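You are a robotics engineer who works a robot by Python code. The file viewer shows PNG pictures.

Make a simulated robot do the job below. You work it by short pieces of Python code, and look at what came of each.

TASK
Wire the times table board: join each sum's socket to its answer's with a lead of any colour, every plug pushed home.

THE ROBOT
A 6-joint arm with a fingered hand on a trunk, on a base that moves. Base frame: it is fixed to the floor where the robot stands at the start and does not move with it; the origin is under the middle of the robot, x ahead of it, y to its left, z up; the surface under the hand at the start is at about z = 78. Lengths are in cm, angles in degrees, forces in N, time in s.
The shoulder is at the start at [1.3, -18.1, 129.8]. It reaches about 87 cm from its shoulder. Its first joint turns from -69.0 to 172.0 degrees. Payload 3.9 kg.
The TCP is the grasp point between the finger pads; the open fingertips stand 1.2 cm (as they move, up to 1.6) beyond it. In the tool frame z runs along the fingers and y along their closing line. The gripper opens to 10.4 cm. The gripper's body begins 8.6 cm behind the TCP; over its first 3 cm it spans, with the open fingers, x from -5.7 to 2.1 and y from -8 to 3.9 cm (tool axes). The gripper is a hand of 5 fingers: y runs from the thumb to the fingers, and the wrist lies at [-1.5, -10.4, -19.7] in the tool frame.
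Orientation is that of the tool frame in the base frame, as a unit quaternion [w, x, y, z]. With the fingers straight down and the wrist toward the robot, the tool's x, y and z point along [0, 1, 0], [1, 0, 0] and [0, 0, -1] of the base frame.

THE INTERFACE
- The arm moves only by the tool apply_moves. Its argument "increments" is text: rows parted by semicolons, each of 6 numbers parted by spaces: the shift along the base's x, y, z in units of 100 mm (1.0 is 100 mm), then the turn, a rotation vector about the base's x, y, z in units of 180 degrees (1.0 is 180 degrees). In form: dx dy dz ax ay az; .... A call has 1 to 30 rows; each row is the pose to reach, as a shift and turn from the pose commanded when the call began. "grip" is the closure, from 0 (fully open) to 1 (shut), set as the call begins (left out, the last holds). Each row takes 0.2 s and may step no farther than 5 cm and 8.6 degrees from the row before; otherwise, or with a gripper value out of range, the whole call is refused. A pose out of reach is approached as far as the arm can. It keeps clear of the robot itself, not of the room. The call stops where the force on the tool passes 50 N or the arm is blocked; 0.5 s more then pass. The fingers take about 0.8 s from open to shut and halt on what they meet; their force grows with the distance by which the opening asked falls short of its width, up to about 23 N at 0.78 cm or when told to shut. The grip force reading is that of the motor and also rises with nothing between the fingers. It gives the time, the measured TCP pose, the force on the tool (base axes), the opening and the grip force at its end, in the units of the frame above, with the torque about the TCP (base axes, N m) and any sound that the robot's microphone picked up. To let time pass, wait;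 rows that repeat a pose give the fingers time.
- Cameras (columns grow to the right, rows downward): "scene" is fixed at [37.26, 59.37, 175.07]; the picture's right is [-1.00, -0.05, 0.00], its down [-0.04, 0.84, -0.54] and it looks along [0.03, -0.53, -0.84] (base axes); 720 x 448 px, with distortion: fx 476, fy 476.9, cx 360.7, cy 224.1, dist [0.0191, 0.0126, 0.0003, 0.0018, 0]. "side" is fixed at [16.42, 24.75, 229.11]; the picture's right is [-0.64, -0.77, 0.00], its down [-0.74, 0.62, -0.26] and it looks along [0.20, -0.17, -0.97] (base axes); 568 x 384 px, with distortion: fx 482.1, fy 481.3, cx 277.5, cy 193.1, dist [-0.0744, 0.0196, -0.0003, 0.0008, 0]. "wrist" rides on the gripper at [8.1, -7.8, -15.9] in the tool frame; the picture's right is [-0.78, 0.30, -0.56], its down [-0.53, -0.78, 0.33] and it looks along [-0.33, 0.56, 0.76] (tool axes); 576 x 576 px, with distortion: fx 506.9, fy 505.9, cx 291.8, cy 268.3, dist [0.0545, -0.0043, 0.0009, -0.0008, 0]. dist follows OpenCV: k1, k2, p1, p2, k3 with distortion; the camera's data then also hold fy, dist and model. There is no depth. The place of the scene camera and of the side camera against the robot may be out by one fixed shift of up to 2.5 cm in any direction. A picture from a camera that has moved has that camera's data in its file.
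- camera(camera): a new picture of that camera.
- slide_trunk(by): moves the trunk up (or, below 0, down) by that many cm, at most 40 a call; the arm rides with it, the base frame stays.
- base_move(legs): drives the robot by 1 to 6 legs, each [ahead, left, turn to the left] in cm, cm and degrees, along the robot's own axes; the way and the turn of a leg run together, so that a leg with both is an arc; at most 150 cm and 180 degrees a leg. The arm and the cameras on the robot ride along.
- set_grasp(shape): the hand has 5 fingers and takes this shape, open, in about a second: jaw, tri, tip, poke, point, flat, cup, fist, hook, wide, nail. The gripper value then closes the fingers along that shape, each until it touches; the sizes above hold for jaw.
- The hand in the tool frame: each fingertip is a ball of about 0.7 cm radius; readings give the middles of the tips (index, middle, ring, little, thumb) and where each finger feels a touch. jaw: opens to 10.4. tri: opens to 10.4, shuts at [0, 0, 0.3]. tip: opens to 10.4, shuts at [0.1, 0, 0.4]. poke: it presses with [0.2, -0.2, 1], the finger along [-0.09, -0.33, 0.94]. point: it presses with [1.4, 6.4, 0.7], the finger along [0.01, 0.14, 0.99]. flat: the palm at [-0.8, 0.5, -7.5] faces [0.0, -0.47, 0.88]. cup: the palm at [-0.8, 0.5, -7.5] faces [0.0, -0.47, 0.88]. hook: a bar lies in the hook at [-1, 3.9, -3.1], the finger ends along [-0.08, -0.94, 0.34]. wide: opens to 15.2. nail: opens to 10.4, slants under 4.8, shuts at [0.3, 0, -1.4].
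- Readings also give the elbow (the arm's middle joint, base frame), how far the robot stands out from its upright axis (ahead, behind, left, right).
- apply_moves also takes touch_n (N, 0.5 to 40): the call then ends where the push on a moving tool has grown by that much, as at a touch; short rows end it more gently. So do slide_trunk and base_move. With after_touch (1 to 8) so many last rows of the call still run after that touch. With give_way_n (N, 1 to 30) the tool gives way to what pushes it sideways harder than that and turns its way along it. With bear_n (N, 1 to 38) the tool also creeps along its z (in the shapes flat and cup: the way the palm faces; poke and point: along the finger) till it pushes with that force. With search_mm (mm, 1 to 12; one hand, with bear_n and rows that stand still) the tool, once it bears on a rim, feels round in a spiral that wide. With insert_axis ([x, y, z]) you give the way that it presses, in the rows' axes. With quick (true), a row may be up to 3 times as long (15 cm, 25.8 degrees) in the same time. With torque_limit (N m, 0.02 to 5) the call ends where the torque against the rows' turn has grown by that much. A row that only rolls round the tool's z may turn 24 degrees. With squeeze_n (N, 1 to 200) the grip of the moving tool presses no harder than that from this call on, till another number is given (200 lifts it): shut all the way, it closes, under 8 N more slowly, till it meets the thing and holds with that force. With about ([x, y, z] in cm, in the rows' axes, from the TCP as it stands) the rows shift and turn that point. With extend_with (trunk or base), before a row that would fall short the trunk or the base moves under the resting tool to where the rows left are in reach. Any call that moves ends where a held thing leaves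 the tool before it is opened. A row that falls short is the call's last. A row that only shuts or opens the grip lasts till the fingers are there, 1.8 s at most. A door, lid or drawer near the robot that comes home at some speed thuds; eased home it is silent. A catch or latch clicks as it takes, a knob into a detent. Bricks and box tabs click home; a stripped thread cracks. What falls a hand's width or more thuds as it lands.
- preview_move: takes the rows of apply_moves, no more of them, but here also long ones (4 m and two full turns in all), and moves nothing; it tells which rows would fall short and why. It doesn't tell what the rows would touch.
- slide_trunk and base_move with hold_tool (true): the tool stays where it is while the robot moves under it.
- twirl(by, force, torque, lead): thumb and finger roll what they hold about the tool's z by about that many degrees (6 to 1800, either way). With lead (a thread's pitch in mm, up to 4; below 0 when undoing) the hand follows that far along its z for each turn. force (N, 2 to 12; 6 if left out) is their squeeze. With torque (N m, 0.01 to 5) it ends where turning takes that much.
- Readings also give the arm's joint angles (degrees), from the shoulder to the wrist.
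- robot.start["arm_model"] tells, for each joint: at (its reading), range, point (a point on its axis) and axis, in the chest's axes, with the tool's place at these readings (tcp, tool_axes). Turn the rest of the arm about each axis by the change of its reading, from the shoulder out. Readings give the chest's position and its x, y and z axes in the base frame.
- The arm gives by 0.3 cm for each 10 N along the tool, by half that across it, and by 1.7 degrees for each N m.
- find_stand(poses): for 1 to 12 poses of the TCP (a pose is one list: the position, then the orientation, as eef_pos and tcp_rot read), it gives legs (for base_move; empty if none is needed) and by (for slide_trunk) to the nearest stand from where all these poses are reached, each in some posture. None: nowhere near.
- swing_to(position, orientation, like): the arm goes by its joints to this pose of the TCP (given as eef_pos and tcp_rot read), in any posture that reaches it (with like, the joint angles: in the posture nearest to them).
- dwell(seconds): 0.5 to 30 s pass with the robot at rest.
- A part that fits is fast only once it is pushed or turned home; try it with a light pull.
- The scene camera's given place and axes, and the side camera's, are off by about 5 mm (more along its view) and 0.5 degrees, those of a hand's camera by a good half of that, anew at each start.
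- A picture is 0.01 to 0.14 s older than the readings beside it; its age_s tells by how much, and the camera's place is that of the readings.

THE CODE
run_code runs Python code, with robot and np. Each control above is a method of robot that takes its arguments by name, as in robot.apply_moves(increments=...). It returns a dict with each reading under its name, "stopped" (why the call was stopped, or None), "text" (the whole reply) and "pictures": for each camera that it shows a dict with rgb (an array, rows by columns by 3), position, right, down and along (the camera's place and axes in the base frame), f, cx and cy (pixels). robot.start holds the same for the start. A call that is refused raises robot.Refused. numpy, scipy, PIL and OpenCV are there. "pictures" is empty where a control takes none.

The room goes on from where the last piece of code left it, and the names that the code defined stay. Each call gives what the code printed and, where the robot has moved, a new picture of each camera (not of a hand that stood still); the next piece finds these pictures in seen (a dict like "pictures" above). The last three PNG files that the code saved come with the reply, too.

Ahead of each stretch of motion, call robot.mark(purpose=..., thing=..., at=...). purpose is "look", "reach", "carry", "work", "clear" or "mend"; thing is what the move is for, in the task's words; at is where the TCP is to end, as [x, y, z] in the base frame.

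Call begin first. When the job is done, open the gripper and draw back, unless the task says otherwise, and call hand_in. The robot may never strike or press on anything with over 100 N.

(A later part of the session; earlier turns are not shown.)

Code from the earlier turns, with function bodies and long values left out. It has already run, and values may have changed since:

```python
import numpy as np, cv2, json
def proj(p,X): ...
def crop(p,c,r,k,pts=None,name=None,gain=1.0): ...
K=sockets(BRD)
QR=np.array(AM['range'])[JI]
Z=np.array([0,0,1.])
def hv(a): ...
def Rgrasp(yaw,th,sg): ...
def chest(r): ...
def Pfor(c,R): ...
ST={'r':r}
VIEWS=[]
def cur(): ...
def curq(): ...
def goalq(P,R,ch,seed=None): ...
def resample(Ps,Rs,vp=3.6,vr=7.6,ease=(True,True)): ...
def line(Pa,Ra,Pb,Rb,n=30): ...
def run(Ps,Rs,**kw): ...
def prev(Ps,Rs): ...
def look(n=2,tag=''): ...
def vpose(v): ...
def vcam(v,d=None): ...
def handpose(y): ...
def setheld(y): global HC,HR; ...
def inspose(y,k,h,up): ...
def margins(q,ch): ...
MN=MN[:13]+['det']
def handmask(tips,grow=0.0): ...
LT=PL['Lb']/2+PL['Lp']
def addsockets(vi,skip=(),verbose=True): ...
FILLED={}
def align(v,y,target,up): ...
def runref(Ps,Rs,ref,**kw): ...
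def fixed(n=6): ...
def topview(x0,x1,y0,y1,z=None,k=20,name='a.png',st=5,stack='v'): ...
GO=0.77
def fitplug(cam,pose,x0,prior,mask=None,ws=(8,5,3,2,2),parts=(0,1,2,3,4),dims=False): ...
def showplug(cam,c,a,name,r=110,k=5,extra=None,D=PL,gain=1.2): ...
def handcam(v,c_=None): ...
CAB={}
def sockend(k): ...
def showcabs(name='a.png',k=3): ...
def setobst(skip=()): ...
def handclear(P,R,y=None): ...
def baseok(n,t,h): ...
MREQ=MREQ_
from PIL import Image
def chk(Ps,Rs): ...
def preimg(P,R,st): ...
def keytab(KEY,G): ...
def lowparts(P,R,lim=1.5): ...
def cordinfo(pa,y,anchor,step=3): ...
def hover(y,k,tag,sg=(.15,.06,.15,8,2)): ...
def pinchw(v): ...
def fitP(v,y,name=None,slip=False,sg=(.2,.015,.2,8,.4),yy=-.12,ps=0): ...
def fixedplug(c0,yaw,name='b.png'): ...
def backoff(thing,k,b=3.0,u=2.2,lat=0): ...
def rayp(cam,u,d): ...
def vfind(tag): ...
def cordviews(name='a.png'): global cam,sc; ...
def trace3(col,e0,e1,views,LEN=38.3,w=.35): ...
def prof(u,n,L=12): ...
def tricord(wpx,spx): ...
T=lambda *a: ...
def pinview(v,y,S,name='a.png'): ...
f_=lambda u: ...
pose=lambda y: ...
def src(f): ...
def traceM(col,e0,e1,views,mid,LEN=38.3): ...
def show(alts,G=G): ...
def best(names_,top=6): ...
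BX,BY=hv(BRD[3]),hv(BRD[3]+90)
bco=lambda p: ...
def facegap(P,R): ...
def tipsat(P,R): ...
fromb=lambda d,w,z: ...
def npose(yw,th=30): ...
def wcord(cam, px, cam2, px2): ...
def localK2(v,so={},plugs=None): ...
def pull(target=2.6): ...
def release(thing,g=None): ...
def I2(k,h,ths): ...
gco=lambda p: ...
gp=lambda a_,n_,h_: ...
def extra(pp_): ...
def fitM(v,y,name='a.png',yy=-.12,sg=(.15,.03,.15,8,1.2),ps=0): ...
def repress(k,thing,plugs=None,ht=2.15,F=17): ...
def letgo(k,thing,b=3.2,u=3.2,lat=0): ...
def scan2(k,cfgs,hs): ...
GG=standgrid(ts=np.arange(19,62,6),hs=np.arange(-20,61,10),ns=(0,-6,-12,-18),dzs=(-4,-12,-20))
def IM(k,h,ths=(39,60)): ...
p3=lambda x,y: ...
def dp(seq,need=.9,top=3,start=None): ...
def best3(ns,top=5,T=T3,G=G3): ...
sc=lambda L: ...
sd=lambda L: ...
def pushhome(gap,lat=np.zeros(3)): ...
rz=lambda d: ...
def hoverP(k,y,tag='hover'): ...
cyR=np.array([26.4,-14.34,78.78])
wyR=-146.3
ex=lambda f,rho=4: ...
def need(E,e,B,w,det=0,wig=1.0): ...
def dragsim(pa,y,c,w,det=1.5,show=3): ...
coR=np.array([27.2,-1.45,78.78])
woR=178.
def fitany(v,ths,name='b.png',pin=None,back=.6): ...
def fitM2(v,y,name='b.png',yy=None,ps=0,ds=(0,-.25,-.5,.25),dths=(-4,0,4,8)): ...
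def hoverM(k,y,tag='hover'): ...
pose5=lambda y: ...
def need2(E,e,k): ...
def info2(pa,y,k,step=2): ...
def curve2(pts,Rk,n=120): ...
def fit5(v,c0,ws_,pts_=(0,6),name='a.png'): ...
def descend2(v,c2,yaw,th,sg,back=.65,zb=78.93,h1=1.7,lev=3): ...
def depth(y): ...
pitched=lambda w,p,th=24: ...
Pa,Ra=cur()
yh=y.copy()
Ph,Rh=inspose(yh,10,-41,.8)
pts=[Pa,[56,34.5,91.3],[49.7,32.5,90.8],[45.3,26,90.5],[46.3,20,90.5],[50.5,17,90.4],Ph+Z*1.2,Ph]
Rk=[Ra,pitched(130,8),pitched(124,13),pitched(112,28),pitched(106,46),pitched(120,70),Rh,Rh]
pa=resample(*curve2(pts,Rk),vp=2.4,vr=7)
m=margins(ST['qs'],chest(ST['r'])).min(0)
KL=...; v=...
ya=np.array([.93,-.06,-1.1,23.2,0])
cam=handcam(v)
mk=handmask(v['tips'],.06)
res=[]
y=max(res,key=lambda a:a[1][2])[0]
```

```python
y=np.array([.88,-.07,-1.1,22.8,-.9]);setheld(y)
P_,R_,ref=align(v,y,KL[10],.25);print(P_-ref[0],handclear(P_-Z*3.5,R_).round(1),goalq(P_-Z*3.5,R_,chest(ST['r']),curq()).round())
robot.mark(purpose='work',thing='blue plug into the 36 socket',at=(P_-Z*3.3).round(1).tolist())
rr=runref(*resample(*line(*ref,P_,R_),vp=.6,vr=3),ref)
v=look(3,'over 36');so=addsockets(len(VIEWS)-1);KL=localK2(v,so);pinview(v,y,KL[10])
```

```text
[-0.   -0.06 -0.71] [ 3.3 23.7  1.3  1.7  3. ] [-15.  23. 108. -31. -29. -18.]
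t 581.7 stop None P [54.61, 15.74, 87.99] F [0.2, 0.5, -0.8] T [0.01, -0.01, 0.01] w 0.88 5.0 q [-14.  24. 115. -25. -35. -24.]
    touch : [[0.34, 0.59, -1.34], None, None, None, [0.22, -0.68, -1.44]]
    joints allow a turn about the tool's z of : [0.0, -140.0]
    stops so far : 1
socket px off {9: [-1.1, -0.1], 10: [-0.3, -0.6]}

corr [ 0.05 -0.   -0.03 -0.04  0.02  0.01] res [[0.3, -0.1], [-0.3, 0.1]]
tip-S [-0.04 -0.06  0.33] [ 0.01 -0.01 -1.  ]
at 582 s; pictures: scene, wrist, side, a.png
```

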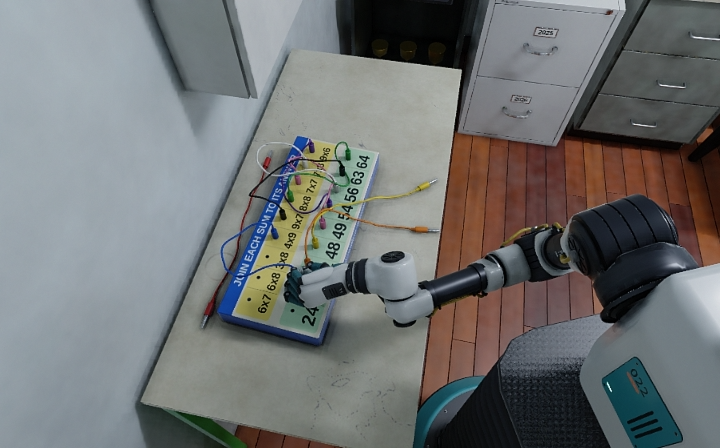

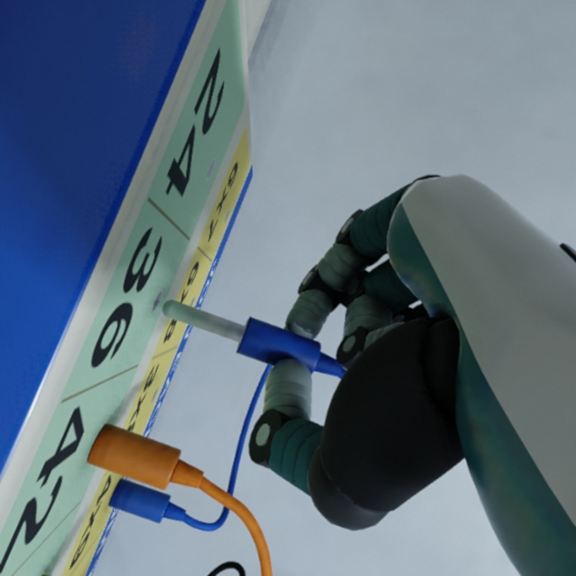

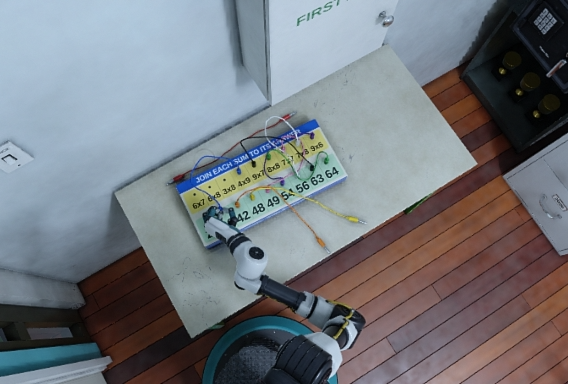

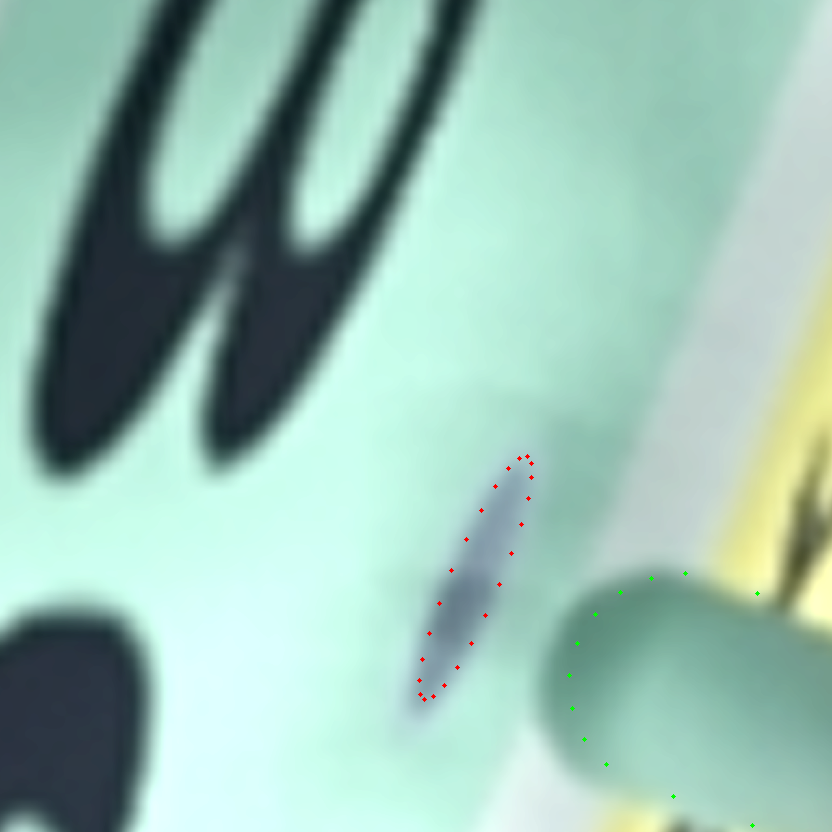

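```python
Pa,Ra=vpose(v);d=np.array([.03,.075,0])
rr=runref([Pa+d-Z*h for h in np.arange(0,11)*.135],[Ra]*11,(Pa,Ra),touch_n=3)
v=look(3,'in 36');print(vpose(v)[0]-Pa)
cam=vcam(v);o,_=crop(cam,proj(cam,K[10]+Z*2),110,4,gain=1.5);Image.fromarray(o).save('a.png')
```

```text
t 584.4 stop None P [54.59, 15.94, 86.65] F [-0.1, 0.2, 1.8] T [0.04, 0.02, -0.01] w 0.89 5.1 q [-14.  23. 113. -28. -33. -23.]
    touch : [[0.26, 0.64, -1.3], None, None, None, [0.12, -0.64, -1.47]]
    joints allow a turn about the tool's z of : [0.0, -140.0]
    stops so far : 1
[-0.   -0.02 -1.36]
at 584 s; pictures: scene, wrist, side, a.png
```

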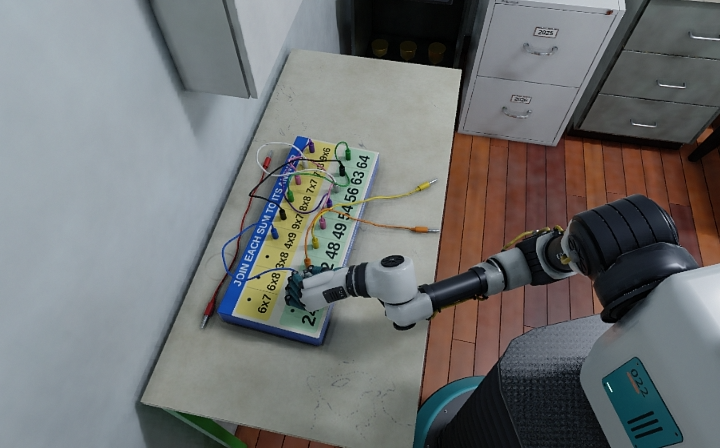

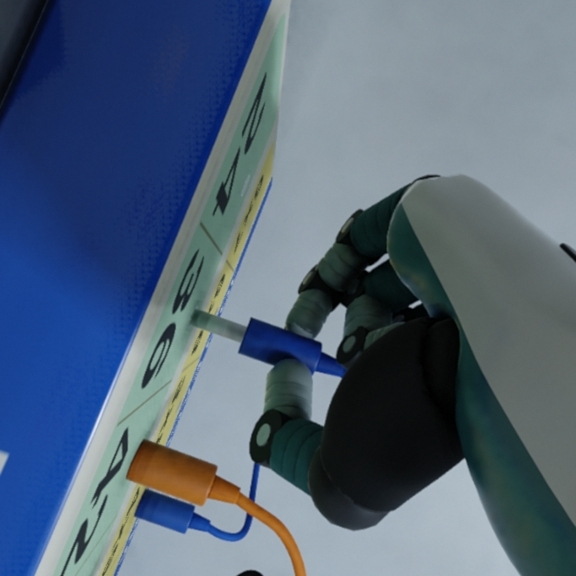

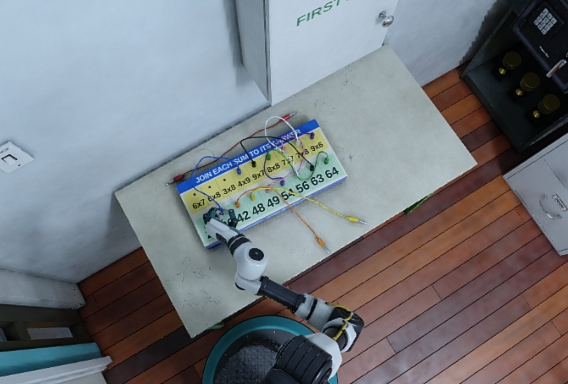

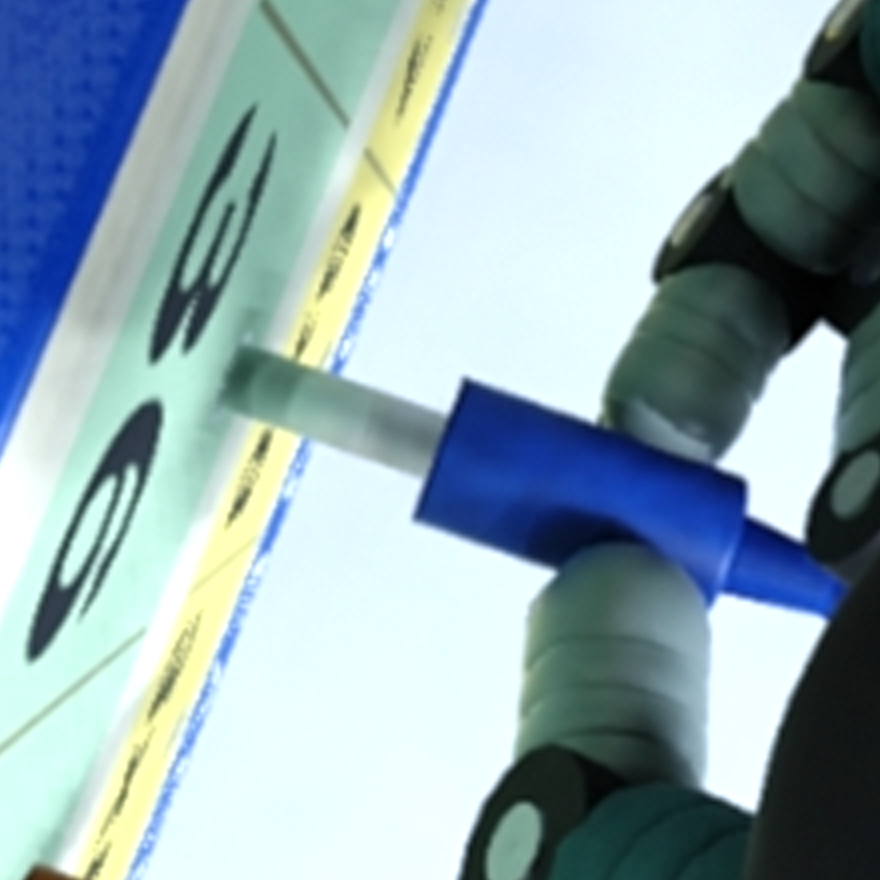

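```python
ok=pushhome(1.95)
if ok:
    FILLED[10]='blue';setheld(None);v=letgo(10,'blue plug in 36',b=3.0,u=3.0);fixed();showcabs('c.png')
```

```text
t 587.6 stop None P [54.52, 15.98, 84.51] F [-2.3, 0.7, 8.7] T [0.07, 0.15, 0.02] w 0.67 19.9 q [-14.  22. 108. -32. -28. -19.]
    touch : [[0.29, 0.49, -1.23], None, None, None, [0.2, -0.81, -1.29]]
    joints allow a turn about the tool's z of : [0.0, -150.0]
    heard : snap
    stops so far : 1
t 588.3 stop None P [54.47, 15.97, 84.53] F [-2.0, -1.7, 12.2] T [0.14, 0.1, 0.0] w 0.67 20.0 q [-14.  22. 108. -33. -28. -19.]
    touch : [[0.23, 0.41, -1.27], None, None, None, [0.19, -0.76, -1.26]]
    joints allow a turn about the tool's z of : [0.0, -150.0]
    stops so far : 1
t 589.2 stop None P [54.49, 15.98, 84.2] F [-4.3, -2.9, 15.9] T [0.14, 0.12, 0.05] w 0.67 19.8 q [-14.  21. 108. -31. -28. -20.]
    touch : [[0.26, 0.42, -1.1], None, None, None, [0.12, -0.8, -1.23]]
    joints allow a turn about the tool's z of : [0.0, -150.0]
    stops so far : 1
pushed 2.45 heard ['snap', None, None] tips z [84.37 84.87]
t 589.9 stop None P [54.64, 15.89, 83.95] F [0.4, -0.3, 0.5] T [0.01, 0.02, -0.03] w 1.74 0.0 q [-14.  21. 108. -31. -29. -21.]
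    joints allow a turn about the tool's z of : [0.0, -150.0]
    stops so far : 1
t 591.2 stop None P [52.29, 17.89, 87.07] F [-0.1, 1.1, -0.4] T [-0.01, 0.03, -0.01] w 2.47 0.1 q [-16.  18. 118. -28. -36. -29.]
    joints allow a turn about the tool's z of : [0.0, -140.0]
    stops so far : 1
socket px off {}
42 [-2.1  2.6] (46, 0.5, 33.3); 
corr [-0.05 -0.07 -0.03  0.01  0.02 -0.06] res [[0.0, -0.1]]
36 gap [-0.01  0.01  0.05] (46, 0.51, 29.4)
at 591 s; pictures: scene, wrist, side, a.png, c.png
```

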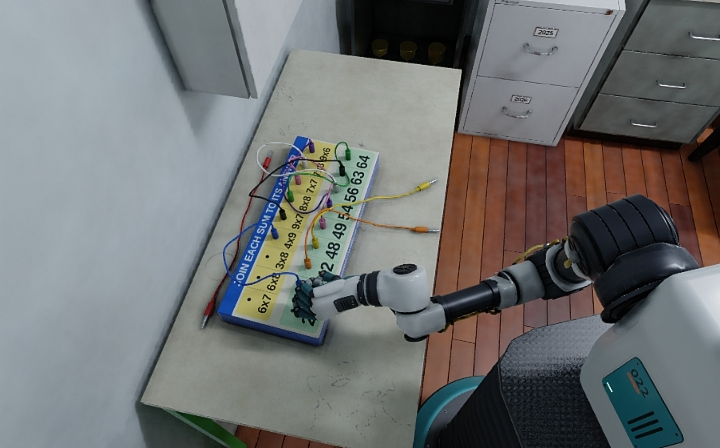

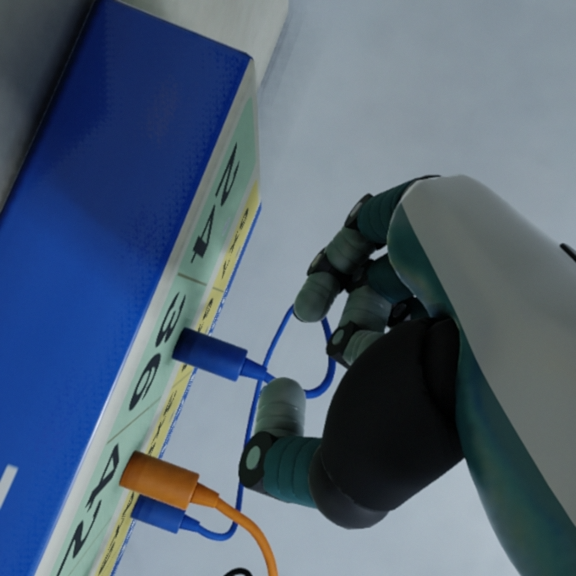

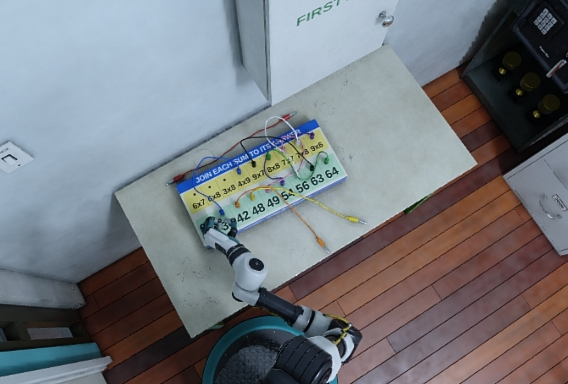

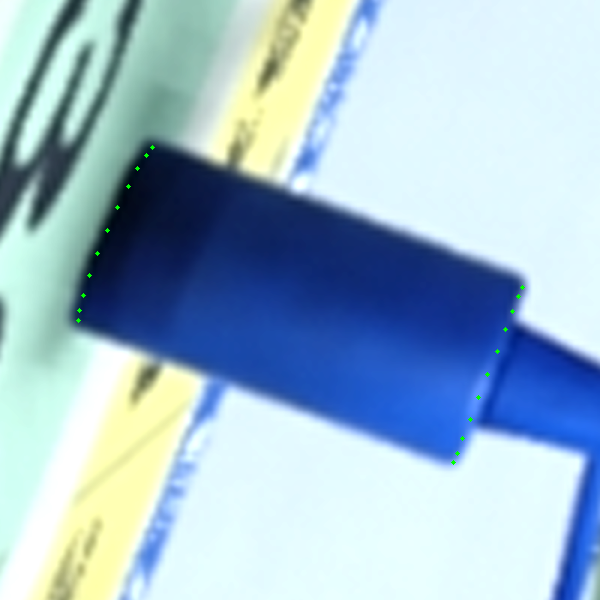

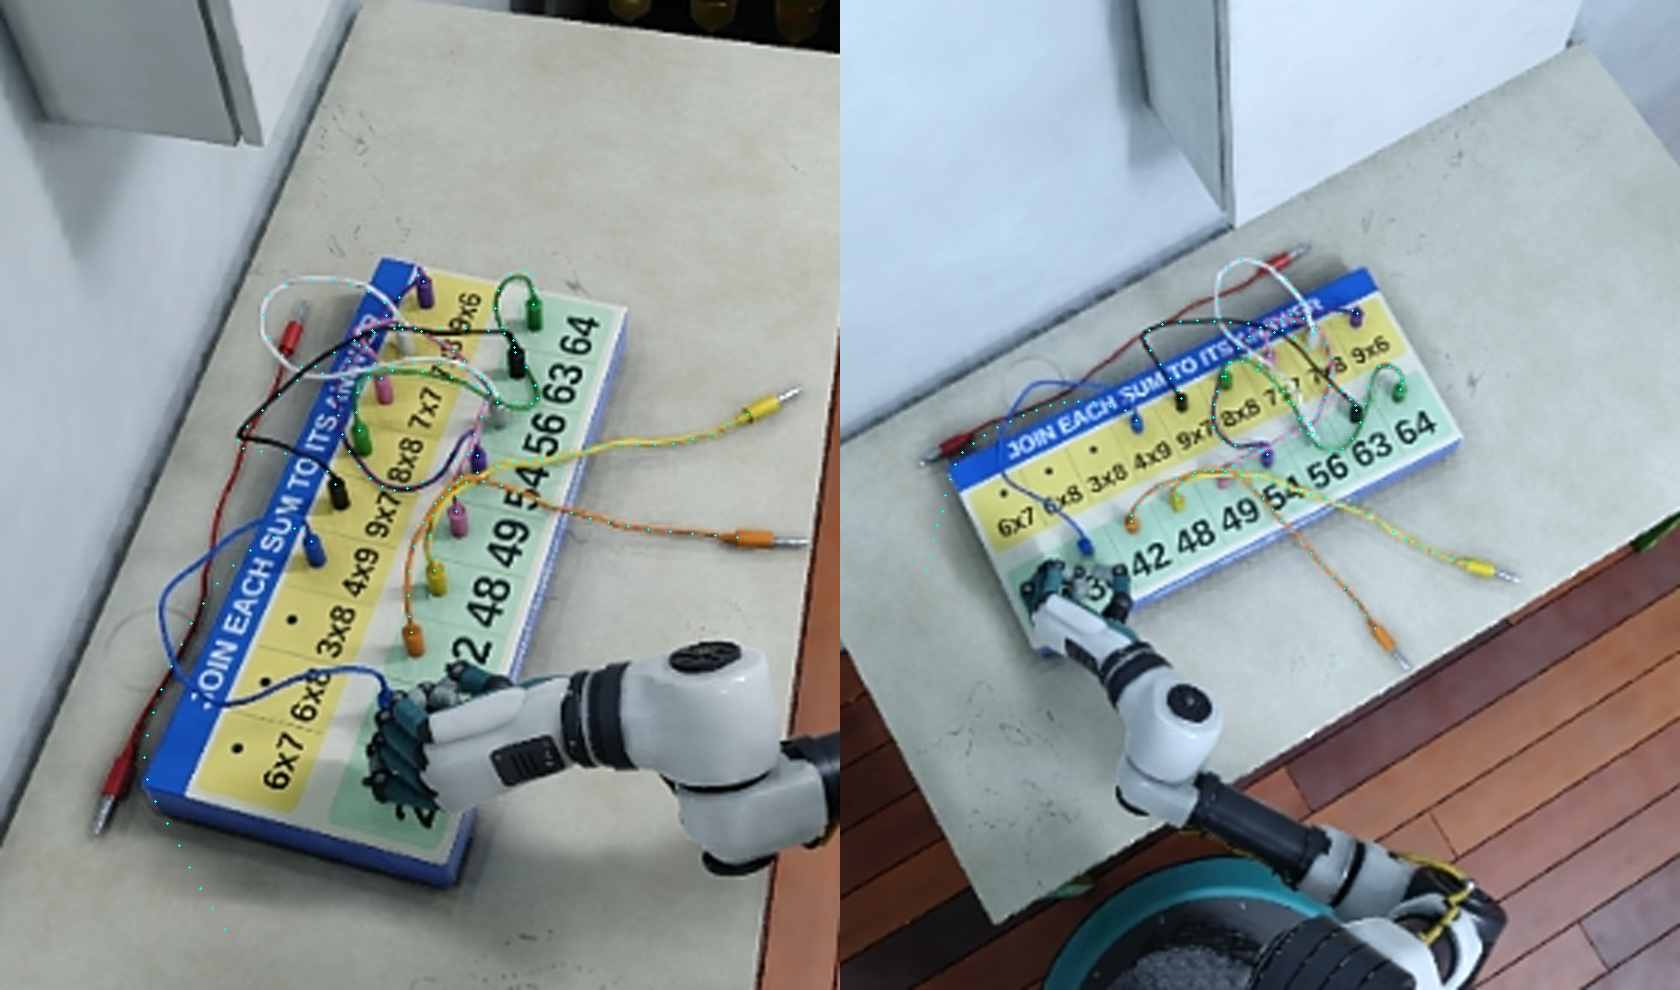

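```python
traceM('blue',sockend(3),sockend(10),[(ST['scene'],sc([(305,525),(285,515),(245,530),(200,558),(168,590),(163,625),(178,670),(215,703),(255,697),(300,678),(345,667),(378,675)])),(ST['side'],sd([(1128,398),(1100,388),(1050,381),(1020,395),(1005,430),(1002,470),(1020,490),(1055,510),(1078,530)]))],[[65,7,88],[69,13,87],[65,18,88],[58,17,90]])
print(CAB['blue'][::3].round(1).tolist());setobst();showcabs('a.png')
rL=fixedplug([73.3,20.4,78.8],81);rR=fixedplug([66.5,-20.7,78.8],-99)
crL=np.mean([a[0] for a in rL],0);wrL=np.mean([a[1] for a in rL])
print('corner',K[0]+BX*(10-bco(K[0])[0])+BY*(24.6-bco(K[0])[1]))
for ahead in(0,.8,2,3.2):
    for dw in(0,-15,-25,-35):
        o=[]
        for th in(-10,0,8,15):
            R=Rgrasp(wrL+dw,th,1);g=np.r_[crL[:2],78.93]+hv(wrL)*ahead;h_=handclear(Pfor(g,R),R);o.append('%d: w%.1f b%.1f c%.1f'%(th,h_[1],h_[2],h_[4]))
        print(ahead,dw,' | '.join(o))
```

```text
cost 5.819237486267083
[[60.5, 4.5, 85.8], [61.1, 4.2, 88.0], [62.7, 4.4, 89.1], [65.0, 5.9, 88.9], [67.3, 7.9, 88.7], [69.0, 10.1, 88.8], [69.3, 12.6, 88.2], [68.2, 15.3, 87.2], [66.3, 17.4, 87.0], [64.2, 18.6, 87.7], [62.0, 18.7, 88.9], [59.6, 18.1, 90.0], [56.9, 17.1, 90.5], [54.6, 16.5, 89.7], [53.6, 16.6, 87.6]]
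scene [73.33 20.5  78.78] 81.7 (81, 0.32, 61.3)
side [73.24 20.37 78.78] 80.6 (77, 0.36, 60.1)
scene [ 66.97 -20.37  78.78] -98.8 (78, 0.27, 64.1)
side [ 66.97 -20.26  78.78] -106.3 (67, 0.3, 50.0)
corner [69.81 22.24 83.12]
0 0 -10: w1.0 b-1.9 c2.1 | 0: w1.0 b-1.8 c0.9 | 8: w1.0 b-1.8 c-0.1 | 15: w1.0 b-1.8 c-0.9
0 -15 -10: w1.1 b-1.6 c2.7 | 0: w1.2 b-1.8 c1.0 | 8: w1.3 b-1.9 c-0.2 | 15: w1.4 b-2.0 c-1.3
0 -25 -10: w1.3 b-0.9 c2.7 | 0: w1.5 b-1.5 c1.2 | 8: w1.7 b-1.8 c-0.3 | 15: w1.8 b-2.0 c-1.6
0 -35 -10: w1.7 b-0.3 c2.7 | 0: w2.0 b-0.8 c1.0 | 8: w2.2 b-1.2 c-0.2 | 15: w2.3 b-1.5 c-1.1
0.8 0 -10: w1.0 b-1.9 c2.6 | 0: w1.0 b-1.9 c1.2 | 8: w1.0 b-1.9 c0.3 | 15: w1.0 b-1.8 c-0.5
0.8 -15 -10: w1.1 b-0.8 c3.3 | 0: w1.2 b-1.4 c1.6 | 8: w1.3 b-1.8 c0.2 | 15: w1.4 b-2.0 c-0.9
0.8 -25 -10: w1.3 b-0.2 c3.2 | 0: w1.5 b-0.7 c1.7 | 8: w1.7 b-1.1 c0.3 | 15: w1.8 b-1.4 c-1.0
0.8 -35 -10: w1.7 b0.2 c3.1 | 0: w2.0 b-0.4 c1.6 | 8: w2.1 b-0.8 c0.3 | 15: w2.3 b-1.1 c-0.8
2 0 -10: w1.0 b-0.7 c3.5 | 0: w1.0 b-1.2 c1.9 | 8: w1.0 b-1.7 c0.7 | 15: w1.0 b-1.9 c-0.2
2 -15 -10: w1.1 b0.2 c4.2 | 0: w1.2 b-0.5 c2.5 | 8: w1.3 b-0.8 c1.0 | 15: w1.4 b-1.0 c-0.2
2 -25 -10: w1.3 b0.6 c4.2 | 0: w1.5 b-0.2 c2.5 | 8: w1.7 b-0.7 c1.1 | 15: w1.8 b-1.1 c-0.1
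2 -35 -10: w1.7 b0.6 c3.9 | 0: w2.0 b0.2 c2.6 | 8: w2.1 b-0.4 c1.3 | 15: w2.3 b-1.0 c0.1
3.2 0 -10: w1.0 b0.5 c4.5 | 0: w1.0 b-0.2 c2.7 | 8: w1.0 b-0.6 c1.3 | 15: w1.0 b-0.8 c0.2
3.2 -15 -10: w1.1 b1.2 c5.1 | 0: w1.2 b0.4 c3.3 | 8: w1.3 b-0.3 c1.9 | 15: w1.4 b-0.8 c0.7
3.2 -25 -10: w1.3 b1.0 c5.1 | 0: w1.5 b0.8 c3.5 | 8: w1.7 b0.1 c2.0 | 15: w1.8 b-0.5 c0.7
3.2 -35 -10: w1.7 b0.5 c4.9 | 0: w2.0 b0.2 c3.5 | 8: w2.1 b-0.0 c2.3 | 15: w2.3 b-0.2 c1.1
at 591 s; pictures: a.png
```

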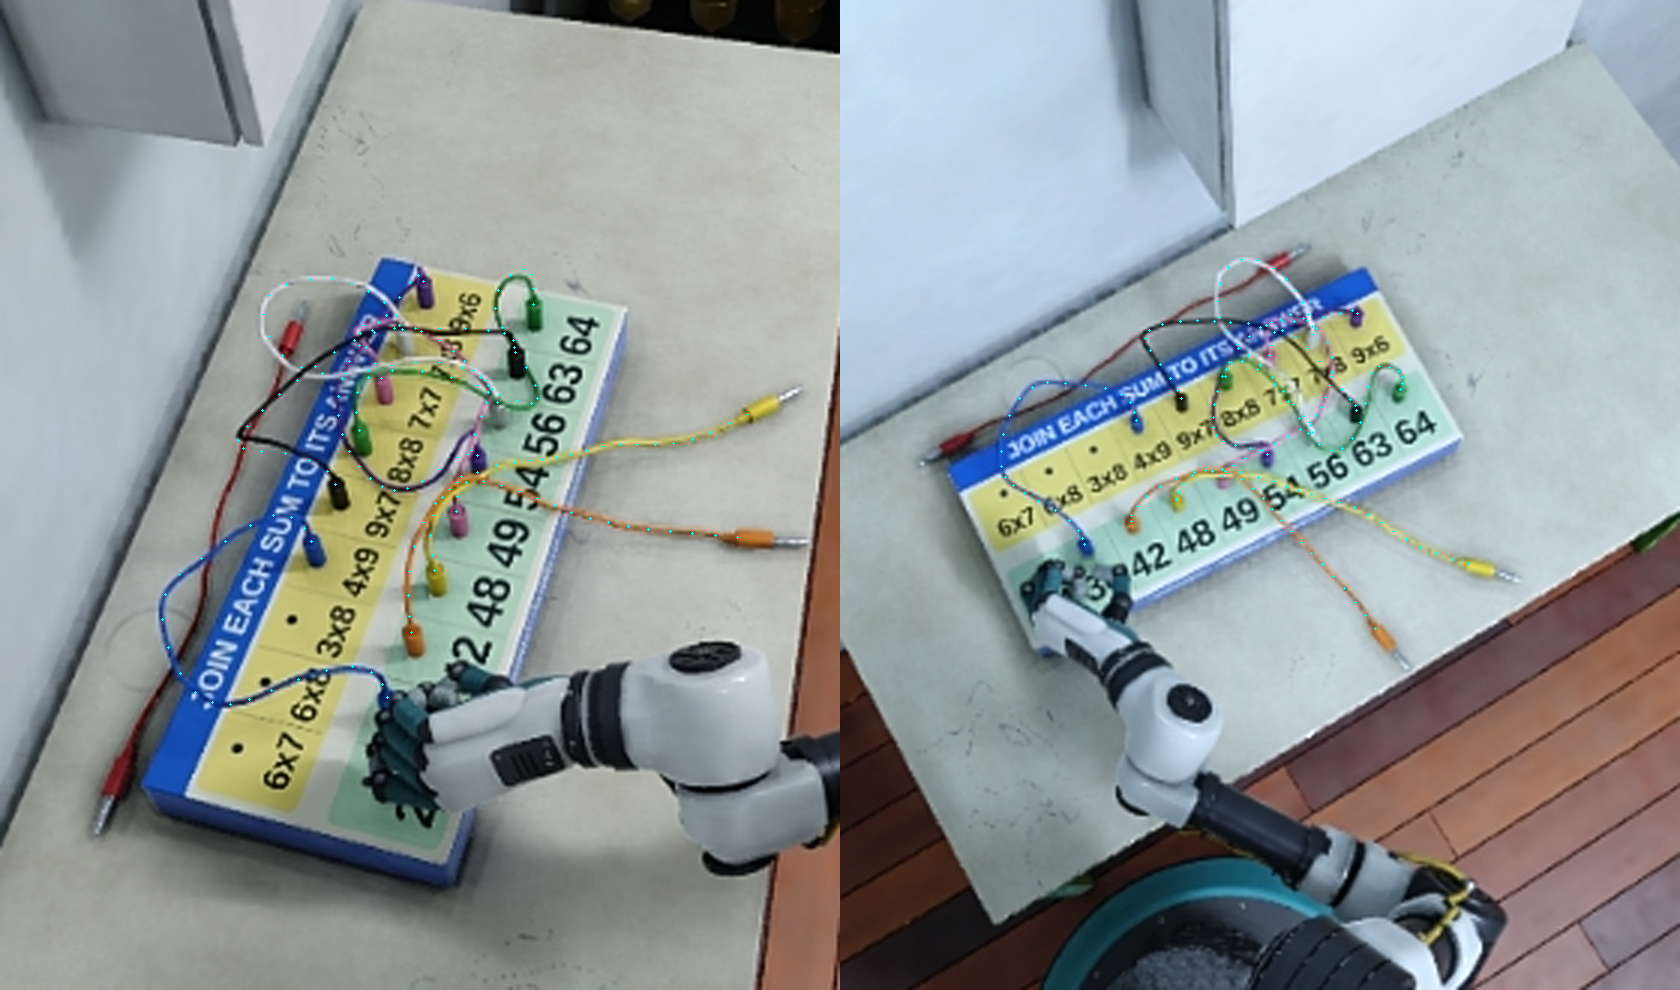

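```python
sc_,sd_=fixed(6)
Image.fromarray(cv2.resize(sc_['rgb'],None,fx=2,fy=2,interpolation=cv2.INTER_CUBIC)).save('a.png')
Image.fromarray(cv2.resize(sd_['rgb'],None,fx=2.5,fy=2.5,interpolation=cv2.INTER_CUBIC)).save('b.png')
topview(20,90,-35,50,k=10,name='c.png',stack='h')
print(ST['r']['text'])
print(crL,wrL,cyR,wyR,coR,woR,BX,BY,bco)
```

```text
clock: 591.2
eef_pos: [52.29, 17.89, 87.07]
tcp_rot: [0.518, 0.294, 0.779, -0.193]
contact_force: [-0.1, 1.1, -0.4]
torque: [-0.01, 0.03, -0.01]
grip_width: 2.47
gripper_force: 0.1
shape: nail
fingertips: [[0.19, 2.0, -1.42], [-0.9, -0.46, -4.63], [-2.46, -0.68, -5.47], [-3.6, -0.88, -6.15], [0.23, -2.06, -1.54]]
joint angles: [-16.3, 17.5, 0.0, 117.7, -27.6, -35.5, -29.2]
elbow: [2.51, 14.66, 90.88]
joints allow a turn about the tool's z of: [0.0, -140.0]
trunk travel left (down, up): [-32.3, 13.5]
robot x, y, heading: [0.07, 42.93, 15.1]
stands out: [46.8, 31.0, 28.4, 40.6]
chest position: [-1.35, 42.5, 121.75]
chest axes: [[0.9635, 0.263, -0.0489], [-0.2632, 0.9647, 0.0026], [0.0479, 0.0104, 0.9988]]
stops so far: 1
[73.29 20.44 78.78] 81.13374958011897 [ 26.4  -14.34  78.78] -146.3 [27.2  -1.45 78.78] 178.0 [ 0.98 -0.22  0.  ] [0.22 0.98 0.  ] <function <lambda> at 0x7fcd217865c0>
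at 591 s; pictures: a.png, b.png, c.png
```

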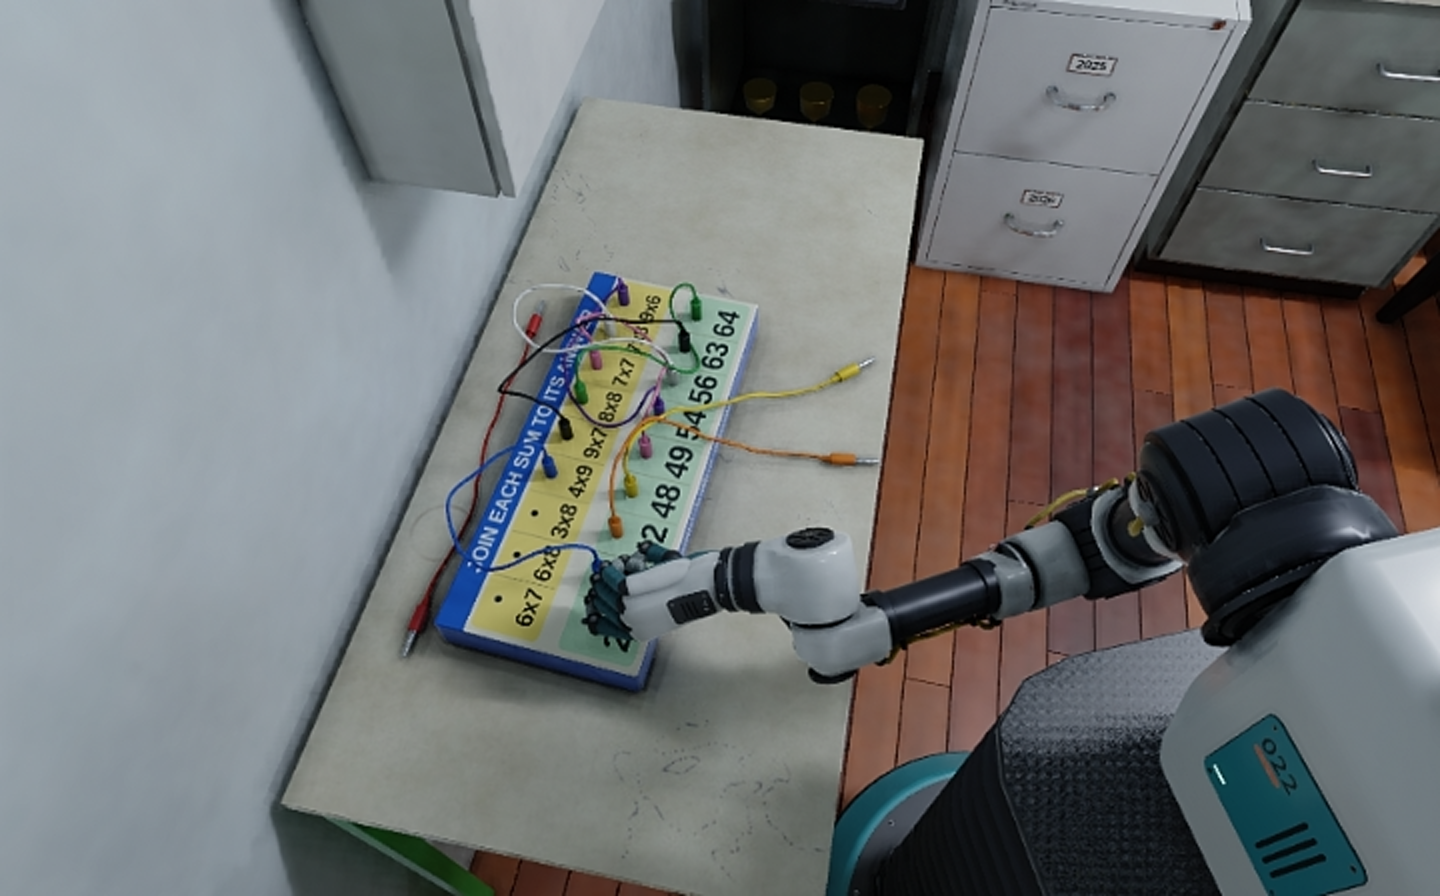

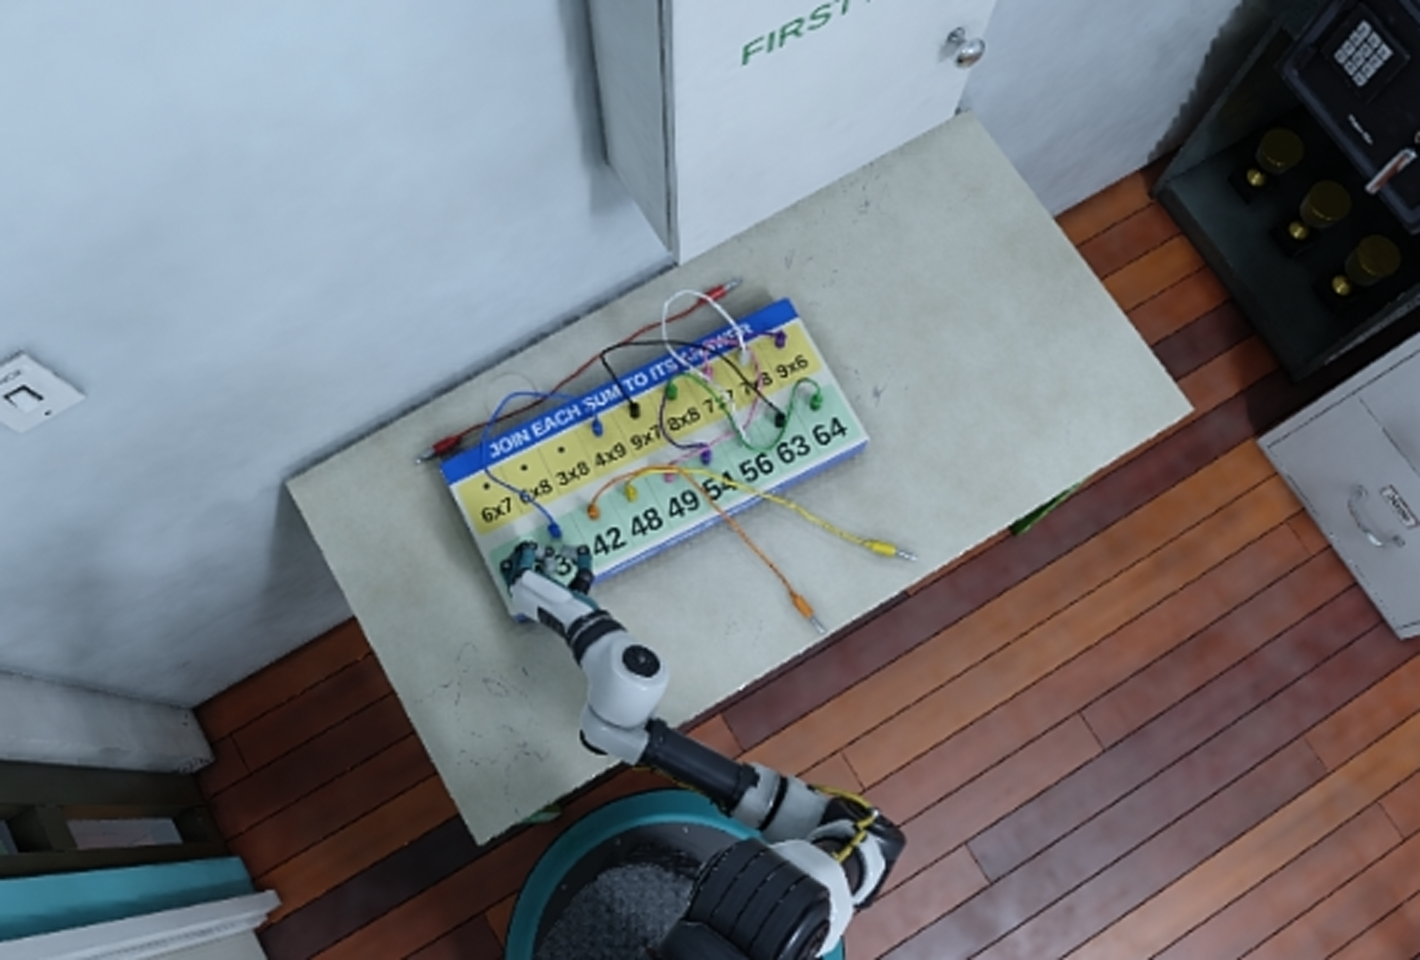

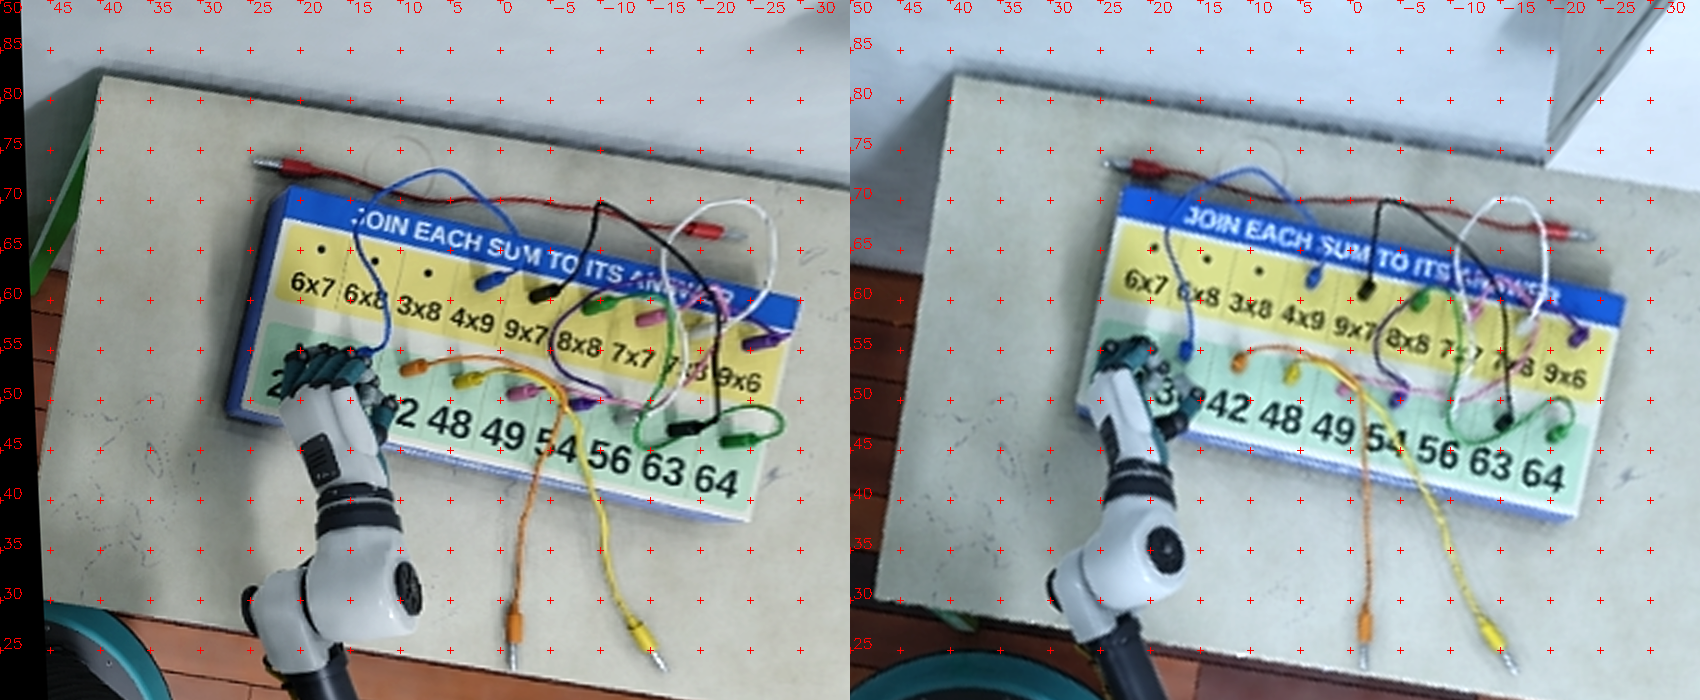

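```python
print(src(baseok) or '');print(len(GG),[np.unique(GG[:,i].round()) for i in range(4)]);print(MN,MREQ,QR,GO)
setobst();setheld(None)
print(fixedplug(crL,wrL))
for ah in(2.6,3.0,3.4):
  for th in(-20,-10,0):
    print(ah,th,' | '.join('%d: %s'%(dw,handclear(Pfor(np.r_[crL[:2],78.93]+hv(wrL)*ah,Rgrasp(wrL+dw,th,1)),Rgrasp(wrL+dw,th,1))[[0,1,2,4]].round(1)) for dw in(-20,-10,0,10)))
```

```text
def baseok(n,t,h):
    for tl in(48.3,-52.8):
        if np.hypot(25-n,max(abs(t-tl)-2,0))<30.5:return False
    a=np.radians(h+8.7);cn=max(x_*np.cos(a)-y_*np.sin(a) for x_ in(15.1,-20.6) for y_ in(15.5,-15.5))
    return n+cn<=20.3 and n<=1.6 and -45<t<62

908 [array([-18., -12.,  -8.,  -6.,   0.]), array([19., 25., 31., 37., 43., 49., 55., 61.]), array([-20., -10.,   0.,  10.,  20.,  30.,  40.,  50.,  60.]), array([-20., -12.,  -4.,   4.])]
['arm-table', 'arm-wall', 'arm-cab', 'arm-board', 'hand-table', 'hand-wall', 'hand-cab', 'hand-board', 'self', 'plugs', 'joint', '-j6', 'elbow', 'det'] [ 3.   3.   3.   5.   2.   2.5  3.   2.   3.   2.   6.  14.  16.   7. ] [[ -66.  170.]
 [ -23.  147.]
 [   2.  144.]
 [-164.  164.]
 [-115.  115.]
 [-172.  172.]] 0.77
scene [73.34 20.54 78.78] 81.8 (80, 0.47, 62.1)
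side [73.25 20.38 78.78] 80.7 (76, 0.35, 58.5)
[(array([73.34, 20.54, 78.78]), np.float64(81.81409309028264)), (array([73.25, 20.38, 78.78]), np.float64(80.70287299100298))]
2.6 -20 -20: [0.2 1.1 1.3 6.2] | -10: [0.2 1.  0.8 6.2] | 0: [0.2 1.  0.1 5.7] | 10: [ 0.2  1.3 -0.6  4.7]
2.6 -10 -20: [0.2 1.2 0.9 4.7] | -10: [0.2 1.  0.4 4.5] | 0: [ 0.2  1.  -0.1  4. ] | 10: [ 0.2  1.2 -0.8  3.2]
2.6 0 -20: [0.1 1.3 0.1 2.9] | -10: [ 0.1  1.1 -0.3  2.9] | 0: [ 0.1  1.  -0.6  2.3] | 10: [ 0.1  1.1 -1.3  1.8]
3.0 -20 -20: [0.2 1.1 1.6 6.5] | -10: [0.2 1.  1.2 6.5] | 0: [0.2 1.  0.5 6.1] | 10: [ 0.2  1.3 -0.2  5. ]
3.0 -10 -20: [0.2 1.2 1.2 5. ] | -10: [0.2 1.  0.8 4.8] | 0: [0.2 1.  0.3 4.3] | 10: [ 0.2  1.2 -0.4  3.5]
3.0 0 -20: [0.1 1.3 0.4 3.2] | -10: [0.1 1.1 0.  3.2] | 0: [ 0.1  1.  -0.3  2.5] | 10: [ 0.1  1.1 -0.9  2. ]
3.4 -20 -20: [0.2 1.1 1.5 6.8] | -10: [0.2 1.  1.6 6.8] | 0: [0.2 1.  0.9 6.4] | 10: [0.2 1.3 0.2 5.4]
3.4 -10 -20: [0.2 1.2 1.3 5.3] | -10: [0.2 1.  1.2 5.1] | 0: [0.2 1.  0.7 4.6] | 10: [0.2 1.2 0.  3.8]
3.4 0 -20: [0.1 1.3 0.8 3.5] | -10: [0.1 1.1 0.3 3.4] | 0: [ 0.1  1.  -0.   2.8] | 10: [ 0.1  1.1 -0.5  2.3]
at 591 s; pictures: none, as the robot has not moved
```

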